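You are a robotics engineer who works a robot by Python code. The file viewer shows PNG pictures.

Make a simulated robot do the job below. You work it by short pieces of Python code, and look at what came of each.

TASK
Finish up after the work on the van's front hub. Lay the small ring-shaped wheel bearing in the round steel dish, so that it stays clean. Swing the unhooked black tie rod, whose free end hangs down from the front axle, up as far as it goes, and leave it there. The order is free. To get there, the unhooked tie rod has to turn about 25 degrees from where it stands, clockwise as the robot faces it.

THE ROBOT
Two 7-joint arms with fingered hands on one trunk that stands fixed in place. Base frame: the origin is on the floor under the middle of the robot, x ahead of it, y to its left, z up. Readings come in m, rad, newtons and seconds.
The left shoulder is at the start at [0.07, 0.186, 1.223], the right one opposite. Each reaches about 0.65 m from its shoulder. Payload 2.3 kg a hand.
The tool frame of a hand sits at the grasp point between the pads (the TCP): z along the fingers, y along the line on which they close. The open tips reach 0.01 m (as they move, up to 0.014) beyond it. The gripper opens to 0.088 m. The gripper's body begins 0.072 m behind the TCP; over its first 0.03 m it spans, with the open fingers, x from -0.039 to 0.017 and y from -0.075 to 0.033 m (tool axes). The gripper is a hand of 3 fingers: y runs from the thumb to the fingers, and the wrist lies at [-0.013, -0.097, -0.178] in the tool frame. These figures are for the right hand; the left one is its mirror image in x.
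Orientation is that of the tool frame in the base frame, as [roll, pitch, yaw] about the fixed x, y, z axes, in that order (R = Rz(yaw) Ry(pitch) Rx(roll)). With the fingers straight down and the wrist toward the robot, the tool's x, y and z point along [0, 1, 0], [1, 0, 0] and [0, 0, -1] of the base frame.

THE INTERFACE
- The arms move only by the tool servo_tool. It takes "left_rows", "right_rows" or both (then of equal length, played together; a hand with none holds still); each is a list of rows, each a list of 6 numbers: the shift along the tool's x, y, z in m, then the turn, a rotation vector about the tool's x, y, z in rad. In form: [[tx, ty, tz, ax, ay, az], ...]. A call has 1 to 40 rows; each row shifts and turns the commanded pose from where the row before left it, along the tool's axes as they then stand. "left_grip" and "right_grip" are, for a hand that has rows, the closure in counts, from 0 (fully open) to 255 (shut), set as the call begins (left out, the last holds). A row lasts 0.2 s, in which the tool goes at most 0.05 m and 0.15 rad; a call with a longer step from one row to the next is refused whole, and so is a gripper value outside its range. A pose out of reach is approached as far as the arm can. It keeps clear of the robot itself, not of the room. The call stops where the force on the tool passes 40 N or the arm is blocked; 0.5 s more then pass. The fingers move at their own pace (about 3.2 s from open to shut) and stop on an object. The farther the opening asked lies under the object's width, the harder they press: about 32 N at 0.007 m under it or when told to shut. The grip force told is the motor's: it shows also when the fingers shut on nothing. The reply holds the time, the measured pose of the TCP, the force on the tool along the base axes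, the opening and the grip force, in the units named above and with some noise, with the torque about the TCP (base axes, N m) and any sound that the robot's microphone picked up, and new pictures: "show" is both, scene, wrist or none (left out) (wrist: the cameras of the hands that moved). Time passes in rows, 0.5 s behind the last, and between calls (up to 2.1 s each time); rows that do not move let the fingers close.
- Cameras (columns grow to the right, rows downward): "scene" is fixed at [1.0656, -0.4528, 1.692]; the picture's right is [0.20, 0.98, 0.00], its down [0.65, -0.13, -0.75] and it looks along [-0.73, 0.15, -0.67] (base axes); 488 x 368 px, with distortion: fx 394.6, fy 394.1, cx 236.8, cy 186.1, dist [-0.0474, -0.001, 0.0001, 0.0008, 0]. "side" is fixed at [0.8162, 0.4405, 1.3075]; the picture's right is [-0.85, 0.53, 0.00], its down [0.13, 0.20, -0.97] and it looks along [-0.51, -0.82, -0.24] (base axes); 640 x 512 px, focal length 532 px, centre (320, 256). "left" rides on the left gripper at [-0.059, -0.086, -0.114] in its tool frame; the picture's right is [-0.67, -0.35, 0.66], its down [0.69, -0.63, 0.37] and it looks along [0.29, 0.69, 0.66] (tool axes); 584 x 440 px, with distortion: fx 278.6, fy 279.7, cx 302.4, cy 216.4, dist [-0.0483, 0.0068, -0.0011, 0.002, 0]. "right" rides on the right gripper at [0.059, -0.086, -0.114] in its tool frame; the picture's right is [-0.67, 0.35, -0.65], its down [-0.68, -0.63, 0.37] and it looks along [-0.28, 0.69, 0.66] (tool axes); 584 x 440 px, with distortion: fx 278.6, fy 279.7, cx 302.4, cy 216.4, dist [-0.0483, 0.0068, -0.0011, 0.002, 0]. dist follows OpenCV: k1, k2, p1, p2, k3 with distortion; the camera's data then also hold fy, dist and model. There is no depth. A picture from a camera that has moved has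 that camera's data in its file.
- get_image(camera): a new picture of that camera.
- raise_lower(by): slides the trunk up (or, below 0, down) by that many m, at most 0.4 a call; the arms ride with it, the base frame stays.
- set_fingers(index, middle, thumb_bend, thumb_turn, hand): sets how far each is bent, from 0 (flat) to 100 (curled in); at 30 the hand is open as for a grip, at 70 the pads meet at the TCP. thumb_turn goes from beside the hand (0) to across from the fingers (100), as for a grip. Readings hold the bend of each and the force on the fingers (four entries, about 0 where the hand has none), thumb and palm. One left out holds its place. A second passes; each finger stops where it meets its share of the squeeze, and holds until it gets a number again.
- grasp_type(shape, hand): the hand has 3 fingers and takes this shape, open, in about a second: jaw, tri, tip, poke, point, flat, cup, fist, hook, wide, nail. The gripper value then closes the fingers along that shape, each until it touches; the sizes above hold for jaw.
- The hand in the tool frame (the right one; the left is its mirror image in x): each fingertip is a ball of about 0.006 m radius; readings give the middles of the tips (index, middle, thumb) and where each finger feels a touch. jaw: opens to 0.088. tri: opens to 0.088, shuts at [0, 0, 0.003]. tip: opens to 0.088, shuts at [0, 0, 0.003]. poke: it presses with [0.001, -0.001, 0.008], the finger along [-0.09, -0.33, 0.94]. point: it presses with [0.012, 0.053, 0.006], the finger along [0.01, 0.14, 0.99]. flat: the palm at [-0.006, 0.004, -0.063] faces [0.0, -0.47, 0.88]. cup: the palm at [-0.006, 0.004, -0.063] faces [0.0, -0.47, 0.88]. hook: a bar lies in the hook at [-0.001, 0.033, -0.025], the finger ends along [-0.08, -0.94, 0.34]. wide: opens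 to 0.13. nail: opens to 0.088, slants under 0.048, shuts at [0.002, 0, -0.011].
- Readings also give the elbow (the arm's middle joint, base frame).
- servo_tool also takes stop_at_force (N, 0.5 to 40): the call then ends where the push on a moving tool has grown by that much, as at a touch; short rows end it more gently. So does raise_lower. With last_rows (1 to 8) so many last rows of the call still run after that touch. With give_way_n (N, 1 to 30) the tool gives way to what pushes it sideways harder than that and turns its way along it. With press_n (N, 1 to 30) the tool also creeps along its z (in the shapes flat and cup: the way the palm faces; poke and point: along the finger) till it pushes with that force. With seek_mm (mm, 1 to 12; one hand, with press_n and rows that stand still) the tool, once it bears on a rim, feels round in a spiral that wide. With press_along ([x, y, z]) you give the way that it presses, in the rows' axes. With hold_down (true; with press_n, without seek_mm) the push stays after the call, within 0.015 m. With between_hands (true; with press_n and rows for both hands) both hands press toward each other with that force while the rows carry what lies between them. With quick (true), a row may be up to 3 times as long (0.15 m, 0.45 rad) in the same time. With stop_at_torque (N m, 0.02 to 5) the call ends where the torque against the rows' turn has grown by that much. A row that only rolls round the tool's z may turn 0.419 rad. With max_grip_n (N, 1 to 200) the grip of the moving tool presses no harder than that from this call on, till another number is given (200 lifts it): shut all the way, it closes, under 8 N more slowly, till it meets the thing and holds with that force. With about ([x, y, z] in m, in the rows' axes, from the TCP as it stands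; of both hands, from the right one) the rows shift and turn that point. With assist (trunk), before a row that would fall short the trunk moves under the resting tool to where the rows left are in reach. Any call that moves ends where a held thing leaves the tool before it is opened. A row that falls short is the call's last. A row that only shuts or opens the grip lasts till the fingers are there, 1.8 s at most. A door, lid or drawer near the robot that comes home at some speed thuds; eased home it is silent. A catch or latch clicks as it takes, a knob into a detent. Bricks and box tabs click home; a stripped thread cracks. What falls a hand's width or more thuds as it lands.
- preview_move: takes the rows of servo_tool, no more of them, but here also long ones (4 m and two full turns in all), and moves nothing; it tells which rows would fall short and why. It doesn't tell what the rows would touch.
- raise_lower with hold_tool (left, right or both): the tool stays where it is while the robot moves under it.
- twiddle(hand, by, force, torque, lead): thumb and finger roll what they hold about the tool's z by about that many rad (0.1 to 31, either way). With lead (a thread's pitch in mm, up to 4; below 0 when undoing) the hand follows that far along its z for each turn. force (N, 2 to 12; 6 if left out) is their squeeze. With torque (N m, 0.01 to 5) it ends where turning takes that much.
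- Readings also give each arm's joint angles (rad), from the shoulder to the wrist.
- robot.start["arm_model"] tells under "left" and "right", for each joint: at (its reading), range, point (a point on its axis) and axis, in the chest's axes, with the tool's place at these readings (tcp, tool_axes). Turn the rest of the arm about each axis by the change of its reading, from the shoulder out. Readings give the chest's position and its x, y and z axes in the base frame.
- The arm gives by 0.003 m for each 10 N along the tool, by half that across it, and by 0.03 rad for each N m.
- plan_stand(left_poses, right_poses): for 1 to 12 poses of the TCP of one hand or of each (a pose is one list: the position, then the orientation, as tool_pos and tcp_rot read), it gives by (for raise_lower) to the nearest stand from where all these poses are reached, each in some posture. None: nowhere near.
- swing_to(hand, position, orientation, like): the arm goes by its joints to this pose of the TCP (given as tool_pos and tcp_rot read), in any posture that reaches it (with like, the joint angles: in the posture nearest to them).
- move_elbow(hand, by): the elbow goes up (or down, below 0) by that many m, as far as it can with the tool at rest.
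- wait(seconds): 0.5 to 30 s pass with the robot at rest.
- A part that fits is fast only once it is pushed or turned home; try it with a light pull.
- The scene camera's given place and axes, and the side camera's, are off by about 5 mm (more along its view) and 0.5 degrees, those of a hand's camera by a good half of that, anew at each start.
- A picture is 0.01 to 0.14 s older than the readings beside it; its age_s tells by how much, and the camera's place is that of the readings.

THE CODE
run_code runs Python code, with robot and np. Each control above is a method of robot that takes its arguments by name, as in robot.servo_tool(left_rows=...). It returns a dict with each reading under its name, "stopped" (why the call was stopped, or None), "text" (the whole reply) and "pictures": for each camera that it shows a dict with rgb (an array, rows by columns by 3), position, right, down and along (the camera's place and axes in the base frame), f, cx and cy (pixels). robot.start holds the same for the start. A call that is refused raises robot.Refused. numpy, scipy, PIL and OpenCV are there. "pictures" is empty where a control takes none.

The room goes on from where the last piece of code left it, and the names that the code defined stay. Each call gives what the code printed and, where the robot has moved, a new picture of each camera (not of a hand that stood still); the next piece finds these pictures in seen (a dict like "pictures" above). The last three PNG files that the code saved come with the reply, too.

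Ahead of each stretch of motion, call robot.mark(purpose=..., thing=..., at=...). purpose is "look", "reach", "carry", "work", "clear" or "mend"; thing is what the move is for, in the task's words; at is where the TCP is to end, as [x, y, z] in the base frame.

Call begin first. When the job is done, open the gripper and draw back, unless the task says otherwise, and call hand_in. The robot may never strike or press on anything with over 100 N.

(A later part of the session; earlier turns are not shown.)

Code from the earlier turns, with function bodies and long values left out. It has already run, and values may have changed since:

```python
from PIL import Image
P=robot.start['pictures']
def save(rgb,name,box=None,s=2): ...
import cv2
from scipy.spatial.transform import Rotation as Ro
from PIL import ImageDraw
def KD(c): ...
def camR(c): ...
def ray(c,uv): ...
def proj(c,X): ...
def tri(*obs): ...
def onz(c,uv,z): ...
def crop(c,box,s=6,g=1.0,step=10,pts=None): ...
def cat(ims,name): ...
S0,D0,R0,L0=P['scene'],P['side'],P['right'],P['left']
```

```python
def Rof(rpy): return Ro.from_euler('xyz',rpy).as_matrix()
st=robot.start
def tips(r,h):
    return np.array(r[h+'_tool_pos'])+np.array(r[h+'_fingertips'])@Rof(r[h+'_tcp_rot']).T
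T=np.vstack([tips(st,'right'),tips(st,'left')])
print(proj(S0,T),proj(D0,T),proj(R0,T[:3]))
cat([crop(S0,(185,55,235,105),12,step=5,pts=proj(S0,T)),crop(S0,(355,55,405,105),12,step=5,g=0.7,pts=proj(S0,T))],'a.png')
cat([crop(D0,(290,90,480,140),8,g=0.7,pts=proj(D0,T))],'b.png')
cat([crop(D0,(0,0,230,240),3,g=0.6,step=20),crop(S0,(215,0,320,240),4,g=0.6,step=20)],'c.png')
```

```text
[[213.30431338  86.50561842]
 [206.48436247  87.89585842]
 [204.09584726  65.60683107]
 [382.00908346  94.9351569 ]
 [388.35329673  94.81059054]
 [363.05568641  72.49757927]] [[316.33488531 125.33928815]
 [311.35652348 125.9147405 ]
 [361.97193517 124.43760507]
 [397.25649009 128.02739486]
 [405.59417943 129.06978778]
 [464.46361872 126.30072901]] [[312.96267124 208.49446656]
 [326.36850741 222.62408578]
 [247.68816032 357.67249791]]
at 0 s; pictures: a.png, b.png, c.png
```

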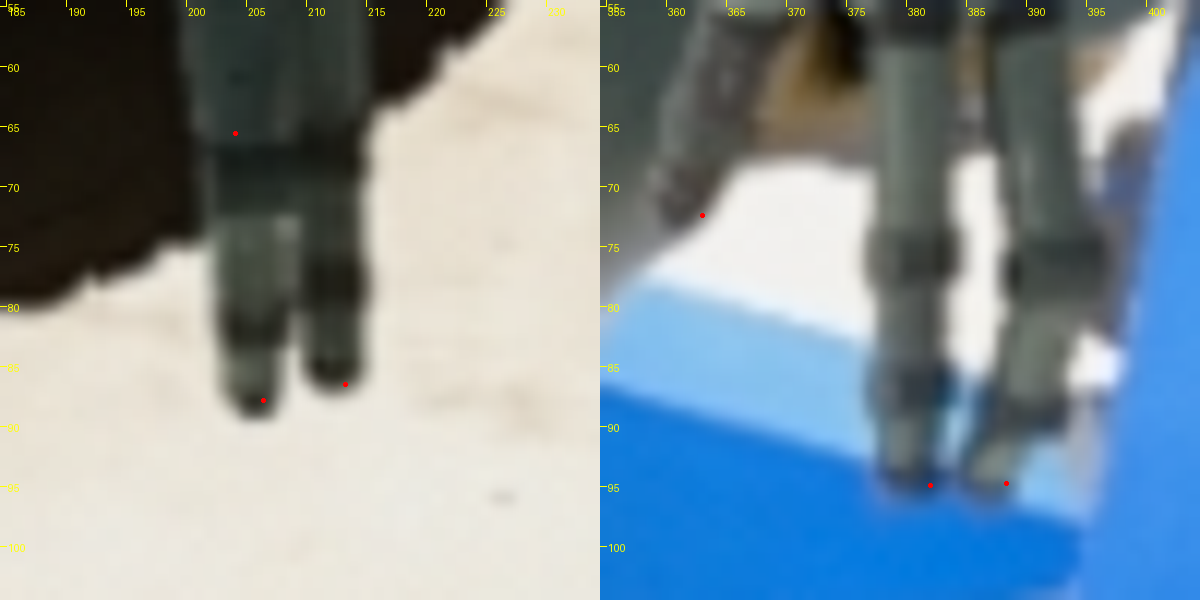

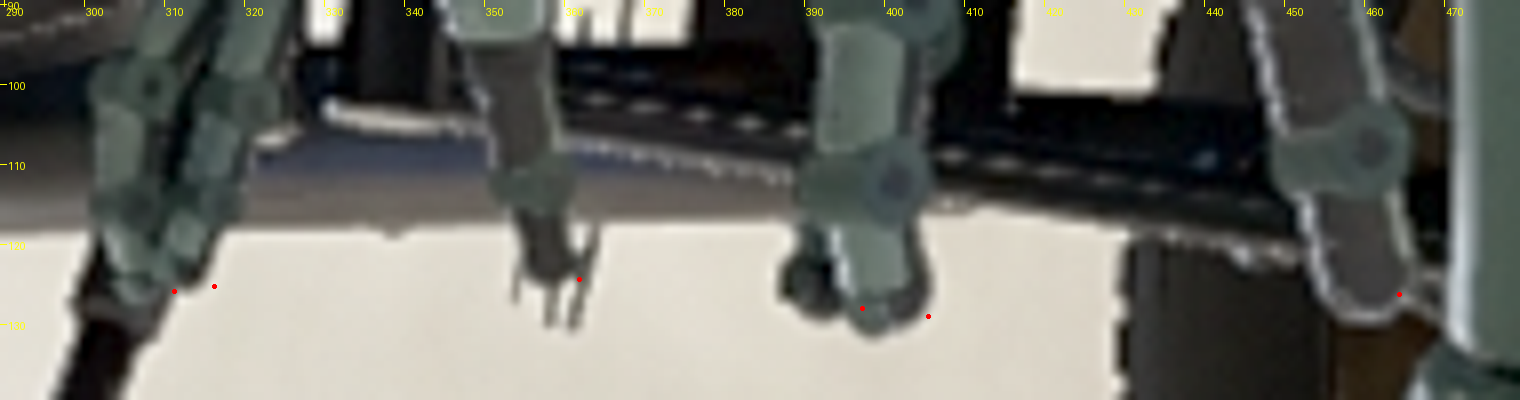

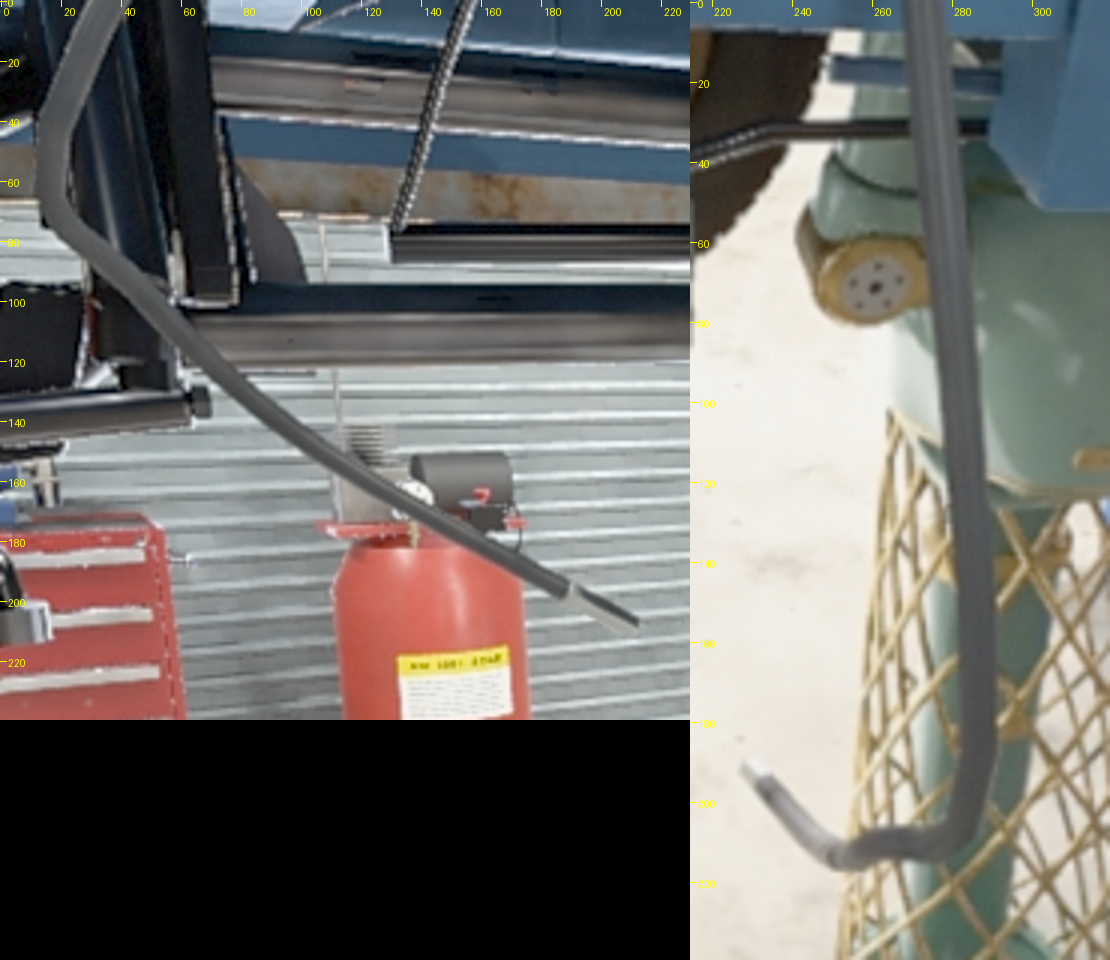

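```python
from scipy.optimize import least_squares
def adj(c,p):
    c=dict(c);R=camR(c);c['position']=np.array(c['position'])+R.T@p[:3]
    R2=Ro.from_rotvec(p[3:]).as_matrix()@R
    c['right'],c['down'],c['along']=R2;return c
known=[('S',T[0],(212.2,84.6)),('S',T[1],(205.5,86.7)),('S',T[3],(380.3,93.2)),('S',T[4],(386.8,93.6)),('S',T[5],(361.6,70.8)),
('D',T[0],(312.3,122.3)),('D',T[1],(307,123.3)),('D',T[2],(358,121.3)),('D',T[3],(392.3,124.6)),('D',T[4],(400.5,125.5)),('D',T[5],(459.7,124))]
feat={'ball':{'S':(189.7,271.7),'D':(217,349),'R':(233.5,269.3)},
'clamp':{'S':(184.3,249.5),'D':(231.5,320),'R':(240.3,278.8)},
'bearing':{'S':(166.5,325),'D':(213.5,444.5),'R':(209.3,312.3)},
'dish':{'S':(108,287),'D':(247.3,387),'R':(226.5,402)},
'upclamp':{'S':(132.7,75.5),'D':(305,125.5)},
'hosetip':{'S':(228.7,190.7),'D':(212,208.3),'R':(294,162)},
'hosejoin':{'S':(232.7,195.2),'D':(190,196.5)},
'box0':{'S':(186,248.7),'D':(344,429),'R':(107,405)},
'box1':{'D':(252,352.5)},
'boxfar':{'R':(253.5,207),'L':(487.5,107)},
'eye':{'S':(218.5,327),'D':(5,207),'R':(364.5,121)},
'damper':{'S':(62.5,133),'D':(130,80.5),'R':(528,205)},
'shoulder':{'S':(260.7,71),'D':(471.8,177.3)}}
del feat['box1']
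cams={'S':S0,'D':D0,'R':R0,'L':L0};keys=list(cams);fk_=list(feat)
X0=[tri(*[(cams[k],uv) for k,uv in feat[f].items()])[0] for f in fk_]
def res(p):
    C={k:adj(cams[k],p[6*i:6*i+6]) for i,k in enumerate(keys)};r=[]
    for i,k in enumerate(keys):
        s=1 if k in 'SD' else .55
        r+=list(p[6*i:6*i+3]/(np.array([.004,.004,.007])*s))+list(p[6*i+3:6*i+6]/(.007*s))
    for k,X,uv in known:r+=list((proj(C[k],X)[0]-uv)/0.8)
    for j,f in enumerate(fk_):
        w=4 if f in('eye','damper') else 0.7
        for k,uv in feat[f].items():r+=list((proj(C[k],p[24+3*j:27+3*j])[0]-uv)/w)
    return np.array(r)
sol=least_squares(res,np.r_[np.zeros(24),np.ravel(X0)],loss='soft_l1');p=sol.x
np.set_printoptions(precision=4,suppress=True,linewidth=160)
CP={k:p[6*i:6*i+6] for i,k in enumerate(keys)};C={k:adj(cams[k],CP[k]) for k in keys};print(CP)
F={f:p[24+3*j:27+3*j] for j,f in enumerate(fk_)}
for f in fk_:print(f,F[f],[np.round(proj(C[k],F[f])[0]-uv,1) for k,uv in feat[f].items()])
d=F['ball']-F['upclamp'];print(np.linalg.norm(d),np.degrees(np.arctan2(d[1],d[0])),np.degrees(np.arcsin(d[2]/np.linalg.norm(d))))
# hose
def curve(c1,pts1,c2,poly2):
    poly=np.vstack([np.linspace(a,b,30) for a,b in zip(poly2[:-1],poly2[1:])]);out=[]
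    for uv in pts1:
        best=min((np.abs(tri((c1,uv),(c2,q))[1]).sum(),i) for i,q in enumerate(poly))
        out.append(tri((c1,uv),(c2,poly[best[1]]))[0]);print(uv,poly[best[1]],out[-1],best[0])
    return np.array(out)
hose=curve(C['D'],[(212,208.3),(190,196.5),(140,168),(100,143),(60,108),(20,70),(18,45)],C['R'],[(294,162),(310,143),(340,110),(375,78),(405,48),(420,20),(435,0)])
print(proj(C['S'],hose))
print('box',[onz(C['D'],uv,F['box0'][2]) for uv in [(252,352.5),(344,429),(0,415),(186,485)]])
```

```text
{'S': array([ 0.0021, -0.0002, -0.0019,  0.0055, -0.0014,  0.0029]), 'D': array([ 0.002 ,  0.0021, -0.001 ,  0.0028, -0.0055, -0.0001]), 'R': array([-0.0009,  0.0021,  0.0006,  0.0028, -0.0009, -0.0004]), 'L': array([ 0.0003,  0.0006,  0.0001,  0.0016, -0.0007, -0.0014])}
ball [ 0.4828 -0.446   0.8914] [array([0.1, 0.2]), array([0.3, 0. ]), array([ 0.3, -0. ])]
clamp [ 0.4495 -0.453   0.9404] [array([-0.6, -0.3]), array([-0.2,  0.1]), array([-0.3, -0.2])]
bearing [ 0.4703 -0.5299  0.6364] [array([0.9, 0.3]), array([ 0.1, -0.1]), array([0.4, 0.4])]
dish [ 0.3125 -0.6994  0.6494] [array([ 0.2, -0.4]), array([0.2, 0.6]), array([ 1.3, -0. ])]
upclamp [ 0.2482 -0.5122  1.3006] [array([-0.1,  0.6]), array([ 0.2, -0.5])]
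hosetip [ 0.5161 -0.351   1.1752] [array([0.6, 0.1]), array([-0.3, -0.5]), array([-0.2,  0.6])]
hosejoin [ 0.5502 -0.3509  1.1953] [array([-0. , -0.1]), array([-0.1,  0.1])]
box0 [ 0.1865 -0.4511  0.6211] [array([-1.5,  0.1]), array([-0.5, -0.2]), array([-2.5, -0.2])]
boxfar [ 0.8957 -0.4537  0.6011] [array([ 0.2, -0.1]), array([0.1, 0.2])]
eye [ 0.7952 -0.42    1.187 ] [array([-0.4, -1.5]), array([-0.7,  2.2]), array([ 1.5, -1. ])]
damper [ 0.5675 -0.5988  1.3806] [array([-0.2, -1.2]), array([-0.8, -0.8]), array([-1.4,  0.5])]
shoulder [ 0.1121 -0.1881  1.2159] [array([-0.1,  0.3]), array([ 0.1, -0.1])]
0.47630905161793924 15.766318889369604 -59.22546112494069
(212, 208.3) [294. 162.] [ 0.5164 -0.3504  1.175 ] 1.5
(190, 196.5) [310. 143.] [ 0.5508 -0.3486  1.1955] 0.4
(140, 168) [344.8276 105.5862] [ 0.6224 -0.3471  1.2419] 0.30000000000000004
(100, 143) [370.1724  82.4138] [ 0.6726 -0.35    1.2776] 0.8
(60, 108) [397.7586  55.2414] [ 0.7178 -0.3494  1.3233] 0.8
(20, 70) [418.9655  21.931 ] [ 0.7596 -0.3343  1.3675] 0.30000000000000004
(18, 45) [432.4138   3.4483] [ 0.7588 -0.3265  1.3952] 0.4
[[229.6158 190.8777]
 [233.9835 195.004 ]
 [243.4837 203.8185]
 [249.2063 210.346 ]
 [258.2231 210.0819]
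 [280.8796 206.7717]
 [289.3739 187.8715]]
box [array([ 0.1856, -0.9449,  0.6211]), array([ 0.186 , -0.4496,  0.6211]), array([ 0.8536, -0.9402,  0.6211]), array([ 0.5577, -0.4529,  0.6211])]
at 0 s; pictures: none, as the robot has not moved
```

```python
def circ(c,r,n=40):
    a=np.linspace(0,2*np.pi,n,endpoint=False);return np.array(c)+r*np.c_[np.cos(a),np.sin(a),0*a]
B=F['bearing'];Dc=F['dish']
u=(F['ball']-F['upclamp']);u/=np.linalg.norm(u)
M=np.vstack([circ(B,.027,16),circ(B-[0,0,.016],.027,16),circ(Dc,.078),circ(Dc-[0,0,.026],.057)])
line=np.array([F['upclamp']-u*s for s in np.arange(0,.13,.02)])
cat([crop(S0,(70,255,185,340),6,pts=proj(C['S'],M)),crop(D0,(190,360,290,465),7,pts=proj(C['D'],M))],'a.png')
cat([crop(S0,(90,0,160,90),8,g=.45,pts=proj(C['S'],line)),crop(D0,(290,50,360,140),8,g=.45,pts=proj(C['D'],line))],'b.png')
cat([crop(R0,(185,295,265,440),7,pts=proj(C['R'],M))],'c.png')
print(line)
AM=st['arm_model']['right'];q0=np.array(AM['at']);lim=np.array(AM['range']);PT=np.array(AM['point']);AX=np.array(AM['axis']);AX/=np.linalg.norm(AX,axis=1)[:,None]
chest=np.array(st['chest position']);CA=np.array(st['chest axes']).T
TA=np.array(AM['tool_axes']).T
def fk(q,dz=0):
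    R=np.eye(3);t=np.zeros(3);pts=[]
    for i in range(7):
        pts.append(R@PT[i]+t)
        Ri=cv2.Rodrigues(AX[i]*(q[i]-q0[i]))[0]
        t=R@(PT[i]-Ri@PT[i])+t;R=R@Ri
    pts.append(R@np.array(AM['tcp'])+t)
    pts=np.array(pts)@CA.T+chest+[0,0,dz]
    return pts[-1],CA@R@TA,pts
print(fk(q0))
def ik(p,R,dz,qi,w=1e-3):
    def r(q):
        a,b,_=fk(q,dz);return np.r_[a-p,0.3*Ro.from_matrix(b@R.T).as_rotvec(),w*(q-qi)]
    s=least_squares(r,np.clip(qi,lim[:,0]+1e-4,lim[:,1]-1e-4),bounds=(lim[:,0],lim[:,1]),max_nfev=60)
    return s.x,np.linalg.norm(s.fun[:6])
for q4 in (0.035,.2,.4,.6,.8):
    q=q0.copy();q[3]=q4;pp=fk(q)[2];print(q4,np.linalg.norm(pp[5]-pp[1]),np.linalg.norm(pp[3]-pp[1]))
```

```text
[[ 0.2482 -0.5122  1.3006]
 [ 0.2384 -0.515   1.3178]
 [ 0.2285 -0.5178  1.335 ]
 [ 0.2187 -0.5206  1.3522]
 [ 0.2088 -0.5234  1.3693]
 [ 0.199  -0.5261  1.3865]
 [ 0.1891 -0.5289  1.4037]]
(array([ 0.2781, -0.3538,  1.3091]), array([[ 0.0004,  1.    ,  0.0024],
       [ 1.    , -0.0004, -0.0009],
       [-0.0009,  0.0024, -1.    ]]), array([[ 0.0708, -0.133 ,  1.2231],
       [ 0.0708, -0.1867,  1.2232],
       [ 0.0824, -0.1744,  1.2896],
       [ 0.1163, -0.1675,  1.4477],
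       [ 0.1398, -0.2291,  1.4755],
       [ 0.1808, -0.3662,  1.4867],
       [ 0.2139, -0.3663,  1.4428],
       [ 0.2781, -0.3538,  1.3091]]))
0.035 0.4407497604999166 0.22996090123045967
0.2 0.4424120879326153 0.22996090123045967
0.4 0.440399098553973 0.22996090123045967
0.6 0.4339927914400244 0.22996090123045967
0.8 0.4232574944105855 0.22996090123045967
at 0 s; pictures: a.png, b.png, c.png
```

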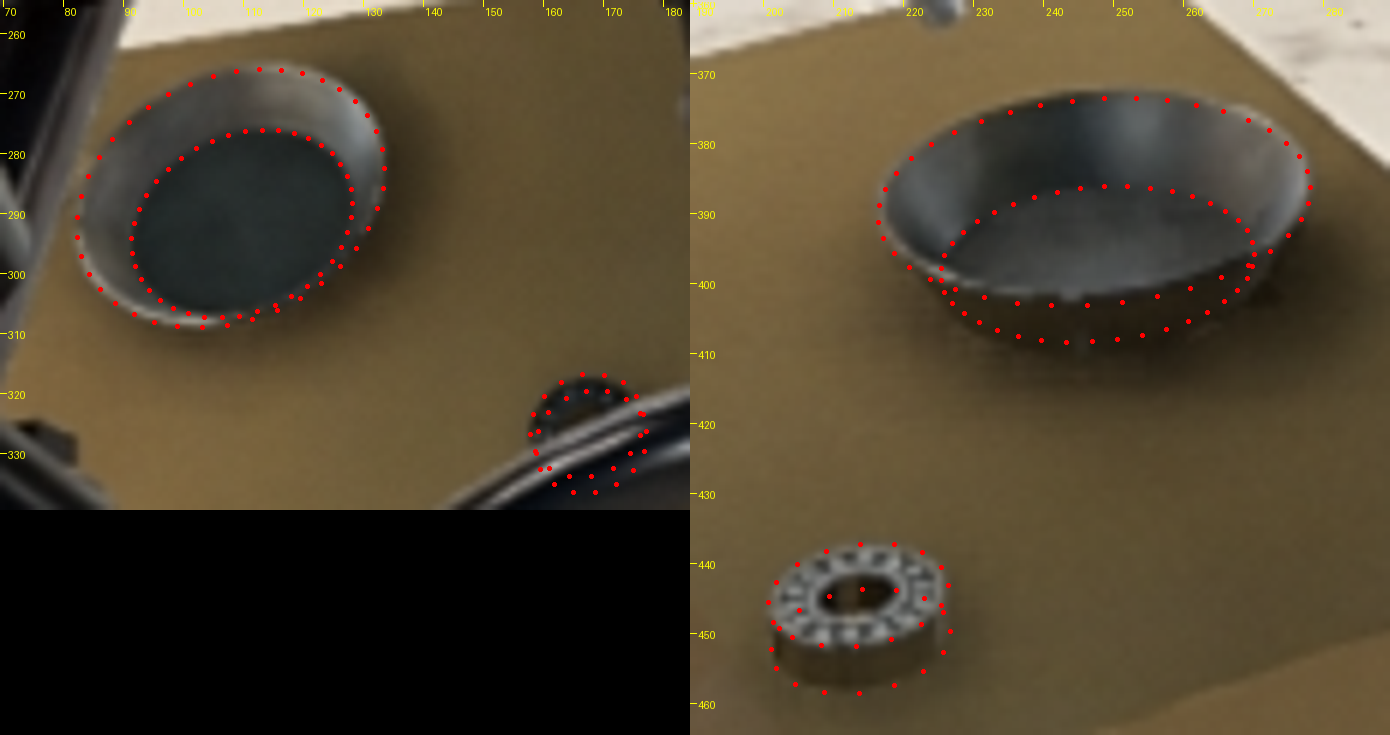

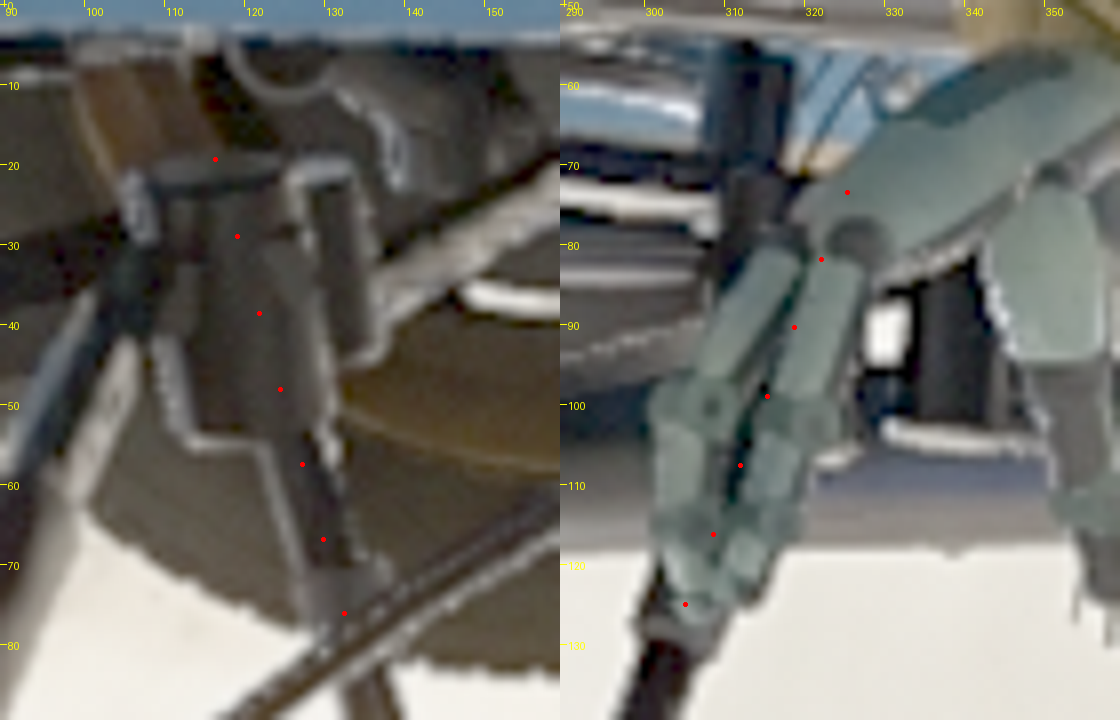

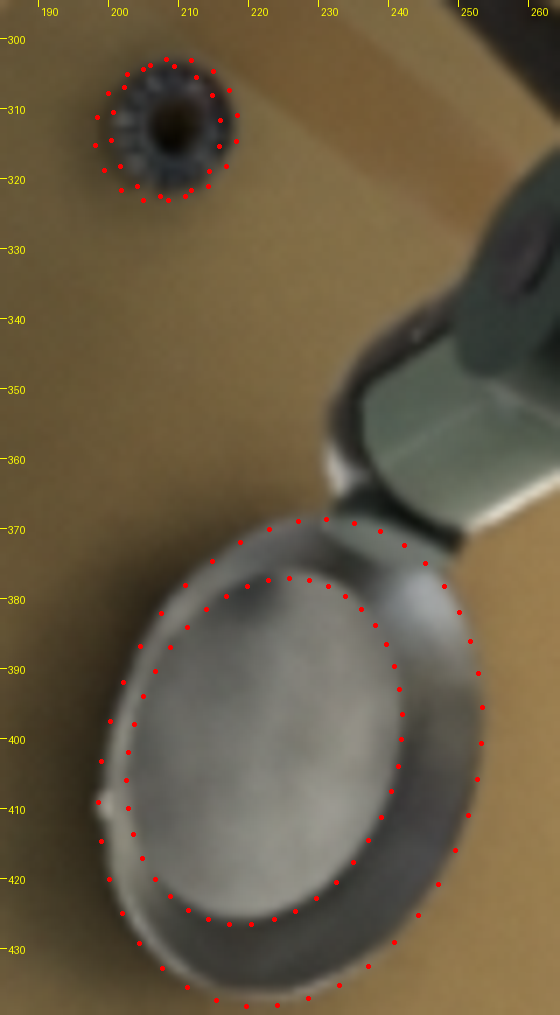

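```python
from scipy.spatial.transform import Slerp
piv=F['upclamp']-u*0.06
a=np.cross(u,[0,0,1.]);a/=np.linalg.norm(a);t=np.cross(a,u);print(u,a,t)
def rot(v,deg): return Ro.from_rotvec(np.array(v,float)*np.radians(deg)).as_matrix()
def frame(y,z):
    z=np.array(z,float);z/=np.linalg.norm(z);y=np.array(y,float);y=y-z*(y@z);y/=np.linalg.norm(y);return np.c_[np.cross(y,z),y,z]
def seg(A,B,ds=.03,da=.11,n=None):
    ang=np.linalg.norm(Ro.from_matrix(A[1].T@B[1]).as_rotvec())
    n=n or max(1,int(np.ceil(max(np.linalg.norm(B[0]-A[0])/ds,ang/da))))
    rv=Ro.from_matrix(A[1].T@B[1]).as_rotvec()
    return [(A[0]+(B[0]-A[0])*k/n,A[1]@Ro.from_rotvec(rv*k/n).as_matrix()) for k in range(1,n+1)]
def rows(A,poses):
    out=[]
    for B in poses:
        out.append([float(v) for v in np.r_[A[1].T@(B[0]-A[0]),Ro.from_matrix(A[1].T@B[1]).as_rotvec()]]);A=B
    return out
def pose(r,h='right'): return np.array(r[h+'_tool_pos'],float),Rof(r[h+'_tcp_rot'])
def down(az,tilt):
    y=np.array([np.cos(np.radians(az)),np.sin(np.radians(az)),0]);s=np.radians(tilt)
    return frame(y,y*np.sin(s)+np.array([0,0,-np.cos(s)]))
hp=np.vstack([np.linspace(x,y,10) for x,y in zip(hose[:-1],hose[1:])])
def hclear(Pz):
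    l=(hp-Pz[0])@Pz[1]
    d1=np.linalg.norm(l-np.clip(l,[-.024,-.057,-.109],[.02,.062,.009]),axis=1).min()
    d2=np.linalg.norm(l-np.clip(l,[-.045,-.11,-.18],[.025,.033,-.072]),axis=1).min()
    d3=np.linalg.norm(l-[.059,-.086,-.114],axis=1).min()-.025
    return min(d1,d2,d3)
dz=-0.38
A0=(pose(st)[0]+[0,0,dz],pose(st)[1])
def plan(r,Rg):
    G=(piv+u*r,Rg);pre=(G[0]-Rg[:,2]*.06,Rg)
    ps=seg(A0,pre);ps+=seg(pre,G);i1=len(ps)
    ps+=[(piv+rot(a,k)@u*r,rot(a,k)@Rg) for k in (5,10,15,20,25,28)];i2=len(ps)
    E=ps[-1];ps+=seg(E,(E[0]-E[1][:,2]*.04,E[1]))
    ps+=seg(ps[-1],(B+[0,0,.08],down(-41,3)));ps+=seg(ps[-1],(B+[0,0,-.005],down(-41,3)));i3=len(ps)
    ps+=seg(ps[-1],(B+[0,0,.05],down(-41,3)));ps+=seg(ps[-1],(Dc+[-.004,.008,.04],down(-65,10)));ps+=seg(ps[-1],(Dc+[-.004,.008,-.013],down(-65,10)))
    return ps,(i1,i2,i3,len(ps))
for name,r,Rg in [('A',.30,frame(t,a)),('A20',.33,rot(u,-20)@frame(t,a)),('A-20',.30,rot(u,20)@frame(t,a)),('B',.36,frame(a,t))]:
    ps,idx=plan(r,Rg);q=q0.copy();print(name,Rg[:,2],'hose',min(hclear(p_) for p_ in ps));em=0
    for i,p_ in enumerate(ps):
        q,e=ik(*p_,dz,q);em=max(em,e)
        if i+1 in idx:print('  ',i+1,q,round(em,4),fk(q,dz)[2][3]);em=0
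    rr=rows(A0,ps)
    print(robot.preview_move(right_rows=rr[:40])['text'][:600])
```

```text
[ 0.4924  0.139  -0.8592] [ 0.2717 -0.9624  0.    ] [0.8269 0.2335 0.5117]
A [ 0.2717 -0.9624  0.    ] hose 0.030578117103520982
   18 [ 2.5867 -0.3692 -1.4644  1.8388  2.5931 -0.7519 -3.0017] 0.0427 [ 0.1897 -0.1255  1.0302]
   24 [ 2.3278 -0.1763 -1.5932  0.9268  2.8623  0.0029 -2.5071] 0.0 [ 0.2371 -0.1692  1.001 ]
   46 [ 1.9786  0.7686 -0.0993  0.8108  2.8176  0.3687 -2.9877] 0.0002 [ 0.2294 -0.3474  0.8868]
   58 [ 2.0243  1.1885 -0.1917  0.5909  2.7796  0.3424 -3.0019] 0.0 [ 0.1538 -0.4006  0.8585]
every row is in reach
right fingertips at the last pose, as now bent (base frame): [[0.506, -0.535, 1.192], [0.498, -0.546, 1.193], [0.43, -0.477, 1.166]]
A20 [ 0.5381 -0.8245  0.175 ] hose 0.018216433137034325
   19 [ 2.2723 -0.1587 -1.7     1.9244  2.8622 -1.4562 -2.9198] 0.0242 [ 0.2442 -0.173   0.9935]
   25 [ 2.5563  0.0223 -1.1979  0.9127  2.8623 -0.4749 -3.002 ] 0.0705 [ 0.2039 -0.2132  1.0288]
   47 [ 1.4051  0.3466 -1.6496  0.8116  2.1206 -0.9399 -0.552 ] 0.0293 [ 0.2757 -0.286   0.8107]
   59 [ 1.3149  0.8609 -1.5447  0.5917  2.1482 -0.7637 -0.4798] 0.0 [ 0.1981 -0.3752  0.8092]
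right hand would fall short: row 20, 21, 22, 23, 24, 25, 27, 28, 29 (row 20: joint 5, 7 at its end (1 is at the shoulder); short by 0.01 m and 0.035 rad; another posture of the arm reaches the last pose; with assist the robot looks for a place from which the rows are in reach)
right fingertips at the last pose, as now bent (base frame): [[0.509, -0.524, 1.221], [0.501, -0.535, 1.223], [0.433, -0.473, 1.182]]
A-20 [-0.0275 -0.9842 -0.175 ] hose 0.02034481567350677
   16 [ 2.9158 -0.2693 -0.8806  1.5878 -1.7497 -0.2206  1.023 ] 0.022 [ 0.1355 -0.1429  1.0594]
   22 [ 2.4757  0.1343 -0.4468  0.2087 -1.0665 -0.8273  0.3114] 0.0202 [ 0.2264 -0.2272  1.0076]
   44 [ 1.9728  0.8788  0.1754  0.8116 -0.8287 -0.4338  0.4121] 0.0211 [ 0.2169 -0.3603  0.8807]
   56 [ 2.041   1.2649  0.0566  0.5921 -0.8076 -0.3879  0.3359] 0.0 [ 0.1437 -0.4045  0.8545]
right hand would fall short: row 21, 22 (row 21: joint 3 at its end (1 is at the shoulder); short by 0.011 m and 0.035 rad; another posture of the arm reaches the last pose; with assist the robot looks for a place from which the rows are in reach)
right fingertips at the last pose, as now bent (base frame): [[0.509, -0.551, 1.129], [0.501, -0.562, 1.129], [0.432, -0.489, 1.119]]
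B [0.8269 0.2335 0.5117] hose 0.028506876550726475
   24 [ 2.8931  0.2423 -0.9775  1.8866  2.6457 -1.215  -0.7213] 0.0 [ 0.1368 -0.2601  1.0509]
   30 [ 2.4225  0.705   0.5399  0.886   2.8623 -0.8154 -1.6424] 0.0 [ 0.2055 -0.326   0.967 ]
   59 [ 1.925   0.968   0.4428  0.8106  1.9814  0.5191 -2.6109] 0.0029 [ 0.2073 -0.3696  0.8715]
   71 [ 1.9915  1.3303  0.3333  0.5909  2.0162  0.4477 -2.7069] 0.0 [ 0.1361 -0.4071  0.8486]
right hand would fall short: row 40 (row 40: joint 1, 5 at its end (1 is at the shoulder); short by 0.005 m and 0.035 rad; another posture of the arm reaches the last pose; with assist the robot looks for a place from which the rows are in reach)
right fingertips at the last pose, as now bent (base frame): [[0.506, -0.512, 1.388], [0.51, -0.514, 1.375], [0.466, -0.425, 1.363]]
at 0 s; pictures: scene, side
```

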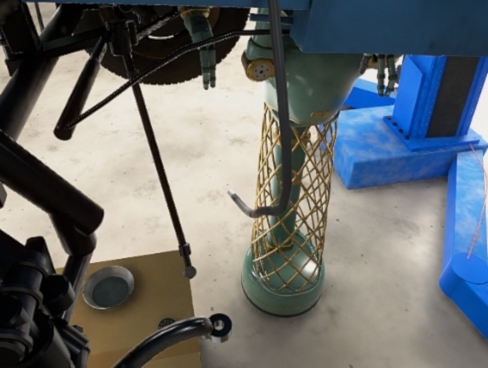

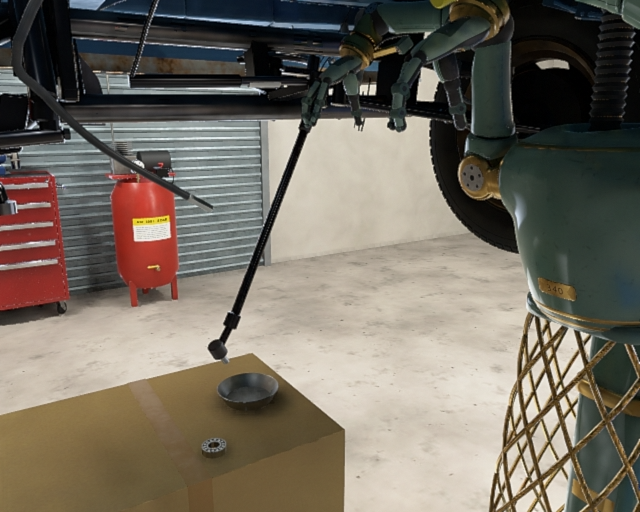

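```python
mid=lim.mean(1);hr=(lim[:,1]-lim[:,0])/2
def margin(q): return np.minimum(q-lim[:,0],lim[:,1]-q).min()
rng=np.random.default_rng(0)
def family(Pz,dz,n=40):
    out=[]
    for i in range(n):
        q,e=ik(*Pz,dz,mid+hr*rng.uniform(-.7,.7,7))
        if e<1e-3 and margin(q)>.25 and all(np.abs(q-o).max()>.3 for o in out):out.append(q)
    return sorted(out,key=lambda q:np.linalg.norm(q-q0))
for name,r,Rg in [('A',.30,frame(t,a)),('A20',.30,rot(u,-20)@frame(t,a)),('B',.36,frame(a,t)),('B30',.36,rot(u,30)@frame(a,t))]:
    G=(piv+u*r,Rg);print(name,Rg[:,2])
    for q in family(G,dz)[:7]:
        q2=q.copy();mm=9;em=0
        for k in (5,10,15,20,25,28):
            q2,e=ik(piv+rot(a,k)@u*r,rot(a,k)@Rg,dz,q2);mm=min(mm,margin(q2));em=max(e,em)
        print('  ',q.round(2),fk(q,dz)[2][3].round(2),'->',q2.round(2),round(mm,2),round(em,3))
```

```text
A [ 0.2717 -0.9624  0.    ]
   [1.97 1.34 2.18 1.84 0.37 1.29 2.72] [ 0.13 -0.4   0.88] -> [ 1.95  0.55  2.57  0.94 -0.47  0.88  3.  ] 0.0 0.002
A20 [ 0.5381 -0.8245  0.175 ]
   [ 2.38 -0.14 -1.72  1.86 -0.39  1.43  0.24] [ 0.23 -0.18  1.01] -> [ 2.25 -0.15 -1.61  1.19  0.31  0.63  0.12] 0.19 0.0
   [ 2.07 -0.04 -2.02  1.86 -0.19  1.53  0.57] [ 0.27 -0.2   0.96] -> [ 2.05 -0.1  -1.96  1.19  0.31  0.56  0.51] 0.24 0.0
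   [ 2.7   1.61  1.41  1.86 -2.43 -0.76 -0.59] [ 0.08 -0.42  0.85] -> [ 1.88  0.85  2.57  1.03 -2.86 -0.38 -0.63] 0.0 0.047
   [-0.38  1.53 -1.79  1.86 -2.43 -0.76 -0.6 ] [ 0.08 -0.42  0.85] -> [-1.15  2.3  -0.71  0.94 -2.86 -0.37 -0.57] 0.0 0.05
   [2.68 1.61 1.43 1.86 0.71 0.76 2.55] [ 0.08 -0.42  0.85] -> [ 1.77  0.81  2.57  1.18 -0.26  0.53  3.  ] 0.0 0.004
   [ 0.    1.52 -2.15  1.86  0.71  0.78  2.52] [ 0.08 -0.42  0.85] -> [-1.15  2.3  -0.85  1.06 -0.08  0.52  3.  ] 0.0 0.028
   [2.26 1.61 1.84 1.86 0.71 0.75 2.57] [ 0.08 -0.42  0.86] -> [ 1.77  0.81  2.57  1.18 -0.26  0.53  3.  ] 0.0 0.004
B [0.8269 0.2335 0.5117]
   [ 1.29  0.29 -2.21  1.89  0.42  1.31 -2.07] [ 0.28 -0.27  0.8 ] -> [ 1.63  0.23 -2.57  0.89  0.83  0.12 -2.36] 0.0 0.0
   [ 2.68  1.82  1.13  1.89  0.32  0.55 -0.3 ] [ 0.06 -0.41  0.81] -> [ 2.22  0.84  1.12  0.89 -0.51  0.73  1.22] 0.28 0.0
   [ 2.14  1.79  1.56  1.89  0.18  0.51 -0.05] [ 0.05 -0.42  0.83] -> [ 2.01  0.87  1.59  0.89 -0.66  0.65  1.02] 0.72 0.0
   [-0.43  1.32 -2.03  1.89  0.32  0.55 -0.32] [ 0.06 -0.41  0.81] -> [-0.91  2.31 -2.05  0.89 -0.5   0.74  1.23] 0.24 0.0
   [1.63 1.81 1.96 1.89 0.04 0.5  0.21] [ 0.04 -0.41  0.85] -> [ 1.8   0.83  2.07  0.89 -0.81  0.54  0.81] 0.5 0.0
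   [ 1.21  1.88  2.26  1.89 -0.13  0.51  0.5 ] [ 0.03 -0.41  0.88] -> [ 1.66  0.75  2.44  0.89 -0.91  0.44  0.63] 0.13 0.0
B30 [ 0.8519 -0.279   0.4431]
   [2.6  1.47 1.11 2.   0.18 1.45 0.05] [ 0.1  -0.41  0.88] -> [2.24 0.52 1.24 0.66 0.18 1.09 0.63] 0.44 0.0
   [ 2.07  1.48  1.68  2.    0.16  1.46 -0.01] [ 0.11 -0.41  0.87] -> [ 2.1   0.54  1.7   0.66 -0.13  1.1   0.48] 0.55 0.0
   [ 1.74  1.47  2.03  2.    0.14  1.47 -0.04] [ 0.11 -0.41  0.86] -> [ 2.01  0.52  1.98  0.66 -0.33  1.08  0.38] 0.54 0.0
   [-0.4   1.68 -2.19  2.    0.19  1.45  0.07] [ 0.1  -0.41  0.88] -> [-1.    2.57 -1.58  0.73 -0.04  1.13  0.52] 0.0 0.004
at 0 s; pictures: none, as the robot has not moved
```

```python
Ast=pose(st)
def ikc(p,R,dz,qi):
    def r(q):
        a_,b_,_=fk(q,dz);return np.r_[a_-p,0.3*Ro.from_matrix(b_@R.T).as_rotvec(),1e-3*(q-qi),4e-4*((q-mid)/hr)**3]
    s=least_squares(r,np.clip(qi,lim[:,0]+1e-4,lim[:,1]-1e-4),bounds=(lim[:,0],lim[:,1]),max_nfev=60)
    return s.x,np.linalg.norm(s.fun[:6])
def sim(ps,q,dz,name=''):
    em=0;mm=9;L=0
    for p_ in ps:
        q1,e=ikc(*p_,dz,q);L+=np.abs(q1-q).max();q=q1;em=max(em,e);mm=min(mm,margin(q))
    print('  ',name,len(ps),q.round(2),'err',round(em,3),'marg',round(mm,2),'L',round(L,2),'elb',fk(q,dz)[2][3].round(2));return q
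for name,r,Rg in [('A',.30,frame(t,a)),('A15',.30,rot(u,-15)@frame(t,a)),('A-15',.29,rot(u,15)@frame(t,a)),('A-30',.28,rot(u,30)@frame(t,a))]:
    G=(piv+u*r,Rg);pre=(G[0]-Rg[:,2]*.05,Rg);print(name)
    p1=seg(Ast,pre)+seg(pre,G);q=sim(p1,q0,0,'grip')
    p2=[(piv+rot(a,k)@u*r,rot(a,k)@Rg) for k in (5,10,15,20,25,28)];q=sim(p2,q,0,'swing')
    E=p2[-1];p3=seg(E,(E[0]-E[1][:,2]*.04,E[1]));q=sim(p3,q,0,'back')
    print('   hose',min(hclear(x) for x in p2),min(hclear(x) for x in p3))
    E=(p3[-1][0]+[0,0,dz],p3[-1][1])
    p4=seg(E,(B+[0,0,.06],down(-41,3)));p4+=seg(p4[-1],(B+[0,0,-.005],down(-41,3)));q=sim(p4,q,dz,'bearing')
    p5=seg(p4[-1],(B+[0,0,.05],down(-41,3)));p5+=seg(p5[-1],(Dc+[-.004,.008,.04],down(-65,10)));p5+=seg(p5[-1],(Dc+[-.004,.008,-.013],down(-65,10)));q=sim(p5,q,dz,'dish')
    up=lambda x:(x[0]-[0,0,dz],x[1])
    print(robot.preview_move(right_rows=rows(Ast,[pre,G]+p2+p3+[up(x) for x in p4[::2]+[p4[-1]]+p5]))['text'][:400])
```

```text
A
   grip 17 [ 1.96 -0.03 -1.37  2.31  2.86 -1.58 -3.  ] err 0.166 marg 0.0 L 3.18 elb [ 0.28 -0.2   1.31]
   swing 6 [ 2.41 -0.01 -1.13  2.07  2.86 -1.29 -3.  ] err 0.192 marg 0.0 L 0.45 elb [ 0.23 -0.21  1.39]
   back 2 [ 2.46 -0.18 -1.15  2.29  2.86 -1.33 -3.  ] err 0.197 marg 0.0 L 0.22 elb [ 0.22 -0.17  1.4 ]
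   hose 0.05037685404241459 0.05221007460812893
   bearing 17 [ 1.38  0.35 -1.7   0.81  2.17 -0.96 -0.53] err 0.184 marg 0.0 L 4.15 elb [ 0.27 -0.29  0.81]
   dish 12 [ 1.41  0.87 -1.4   0.59  1.97 -0.7  -0.53] err 0.0 marg 0.56 L 0.89 elb [ 0.2  -0.38  0.82]
right hand would fall short: row 1, 2, 3, 4, 5, 6, 7, 8, 9, 10, 11, 12, 13, 14, 15 (row 1: the arm would meet the robot's body; short by 0.187 m and 1.257 rad; another posture of the arm reaches the last pose; with assist the robot looks for a place from which the rows are in reach)
right fingertips at the last pose, as now bent (base frame): [[0.333, -0.731, 1.023], [0.32, -0.738, 1.022], [0.287,
A15
   grip 18 [ 1.91  0.21 -1.38  2.18  2.86 -1.94 -3.  ] err 0.179 marg 0.0 L 3.1 elb [ 0.28 -0.26  1.29]
   swing 6 [ 2.32  0.19 -1.16  1.98  2.86 -1.67 -3.  ] err 0.202 marg 0.0 L 0.41 elb [ 0.24 -0.25  1.37]
   back 2 [ 2.34  0.05 -1.2   2.24  2.86 -1.79 -3.  ] err 0.209 marg 0.0 L 0.27 elb [ 0.24 -0.22  1.38]
   hose 0.05214227718951391 0.05497941956513982
   bearing 19 [ 1.39  0.35 -1.68  0.81  2.15 -0.95 -0.54] err 0.195 marg 0.0 L 4.13 elb [ 0.28 -0.29  0.81]
   dish 12 [ 1.42  0.87 -1.39  0.59  1.96 -0.7  -0.53] err 0.0 marg 0.56 L 0.89 elb [ 0.2  -0.38  0.82]
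right hand would fall short: row 1, 2, 3, 4, 5, 6, 7, 8, 9, 10, 11, 12, 13, 14, 15, 16 (row 1: joint 2, 4 at its end (1 is at the shoulder); short by 0.141 m and 0.995 rad; another posture of the arm reaches the last pose; with assist the robot looks for a place from which the rows are in reach)
right fingertips at the last pose, as now bent (base frame): [[0.333, -0.731, 1.023], [0.321, -0.738, 1
A-15
   grip 16 [ 0.17 -0.15 -2.44  2.09  2.49 -0.37 -0.73] err 0.089 marg 0.0 L 5.15 elb [ 0.13 -0.17  1.  ]
   swing 6 [ 0.82 -0.34 -2.34  1.76  1.55 -0.19  0.08] err 0.0 marg 0.0 L 1.17 elb [ 0.24 -0.12  1.08]
   back 2 [ 0.72 -0.4  -2.53  1.85  1.51 -0.34  0.1 ] err 0.0 marg 0.0 L 0.19 elb [ 0.23 -0.11  1.07]
   hose 0.055095259613158094 0.06174683586062578
   bearing 15 [ 1.37  0.35 -1.73  0.81  2.19 -0.97 -0.52] err 0.0 marg 0.03 L 1.94 elb [ 0.27 -0.29  0.8 ]
   dish 12 [ 1.4   0.87 -1.41  0.59  1.98 -0.71 -0.52] err 0.0 marg 0.56 L 0.89 elb [ 0.2  -0.38  0.82]
right hand would fall short: row 1, 2, 3, 4, 5, 6, 7, 8, 9, 10, 11, 12, 13 (row 1: the arm would meet the robot's body; short by 0.187 m and 1.257 rad; another posture of the arm reaches the last pose; with assist the robot looks for a place from which the rows are in reach)
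right fingertips at the last pose, as now bent (base frame): [[0.333, -0.731, 1.023], [0.32, -0.738, 1.022], [0.287, -0.645,
A-30
   grip 16 [ 0.39 -0.21 -2.48  2.05  2.1  -0.62 -0.59] err 0.084 marg 0.0 L 5.71 elb [ 0.17 -0.15  1.02]
   swing 6 [ 0.9  -0.25 -2.53  1.71  1.67 -0.67 -0.06] err 0.0 marg 0.04 L 0.54 elb [ 0.26 -0.14  1.1 ]
   back 2 [ 0.93 -0.38 -2.57  1.74  1.53 -0.7  -0.05] err 0.0 marg 0.0 L 0.13 elb [ 0.26 -0.11  1.11]
   hose 0.054692882621452894 0.06455716536148254
   bearing 14 [ 1.4   0.35 -1.66  0.81  2.13 -0.94 -0.55] err 0.0 marg 0.04 L 1.52 elb [ 0.28 -0.29  0.81]
   dish 12 [ 1.43  0.87 -1.38  0.59  1.94 -0.69 -0.53] err 0.0 marg 0.56 L 0.89 elb [ 0.2  -0.38  0.82]
right hand would fall short: row 1, 2, 3, 4, 5, 6, 7, 8, 9, 10, 11, 12, 13 (row 1: the arm would meet the robot's body; short by 0.18 m and 1.204 rad; another posture of the arm reaches the last pose; with assist the robot looks for a place from which the rows are in reach)
right fingertips at the last pose, as now bent (base frame): [[0.332, -0.731, 1.023], [0.32, -0.738, 1.022], [0.286, -0.645,
at 0 s; pictures: scene, side
```

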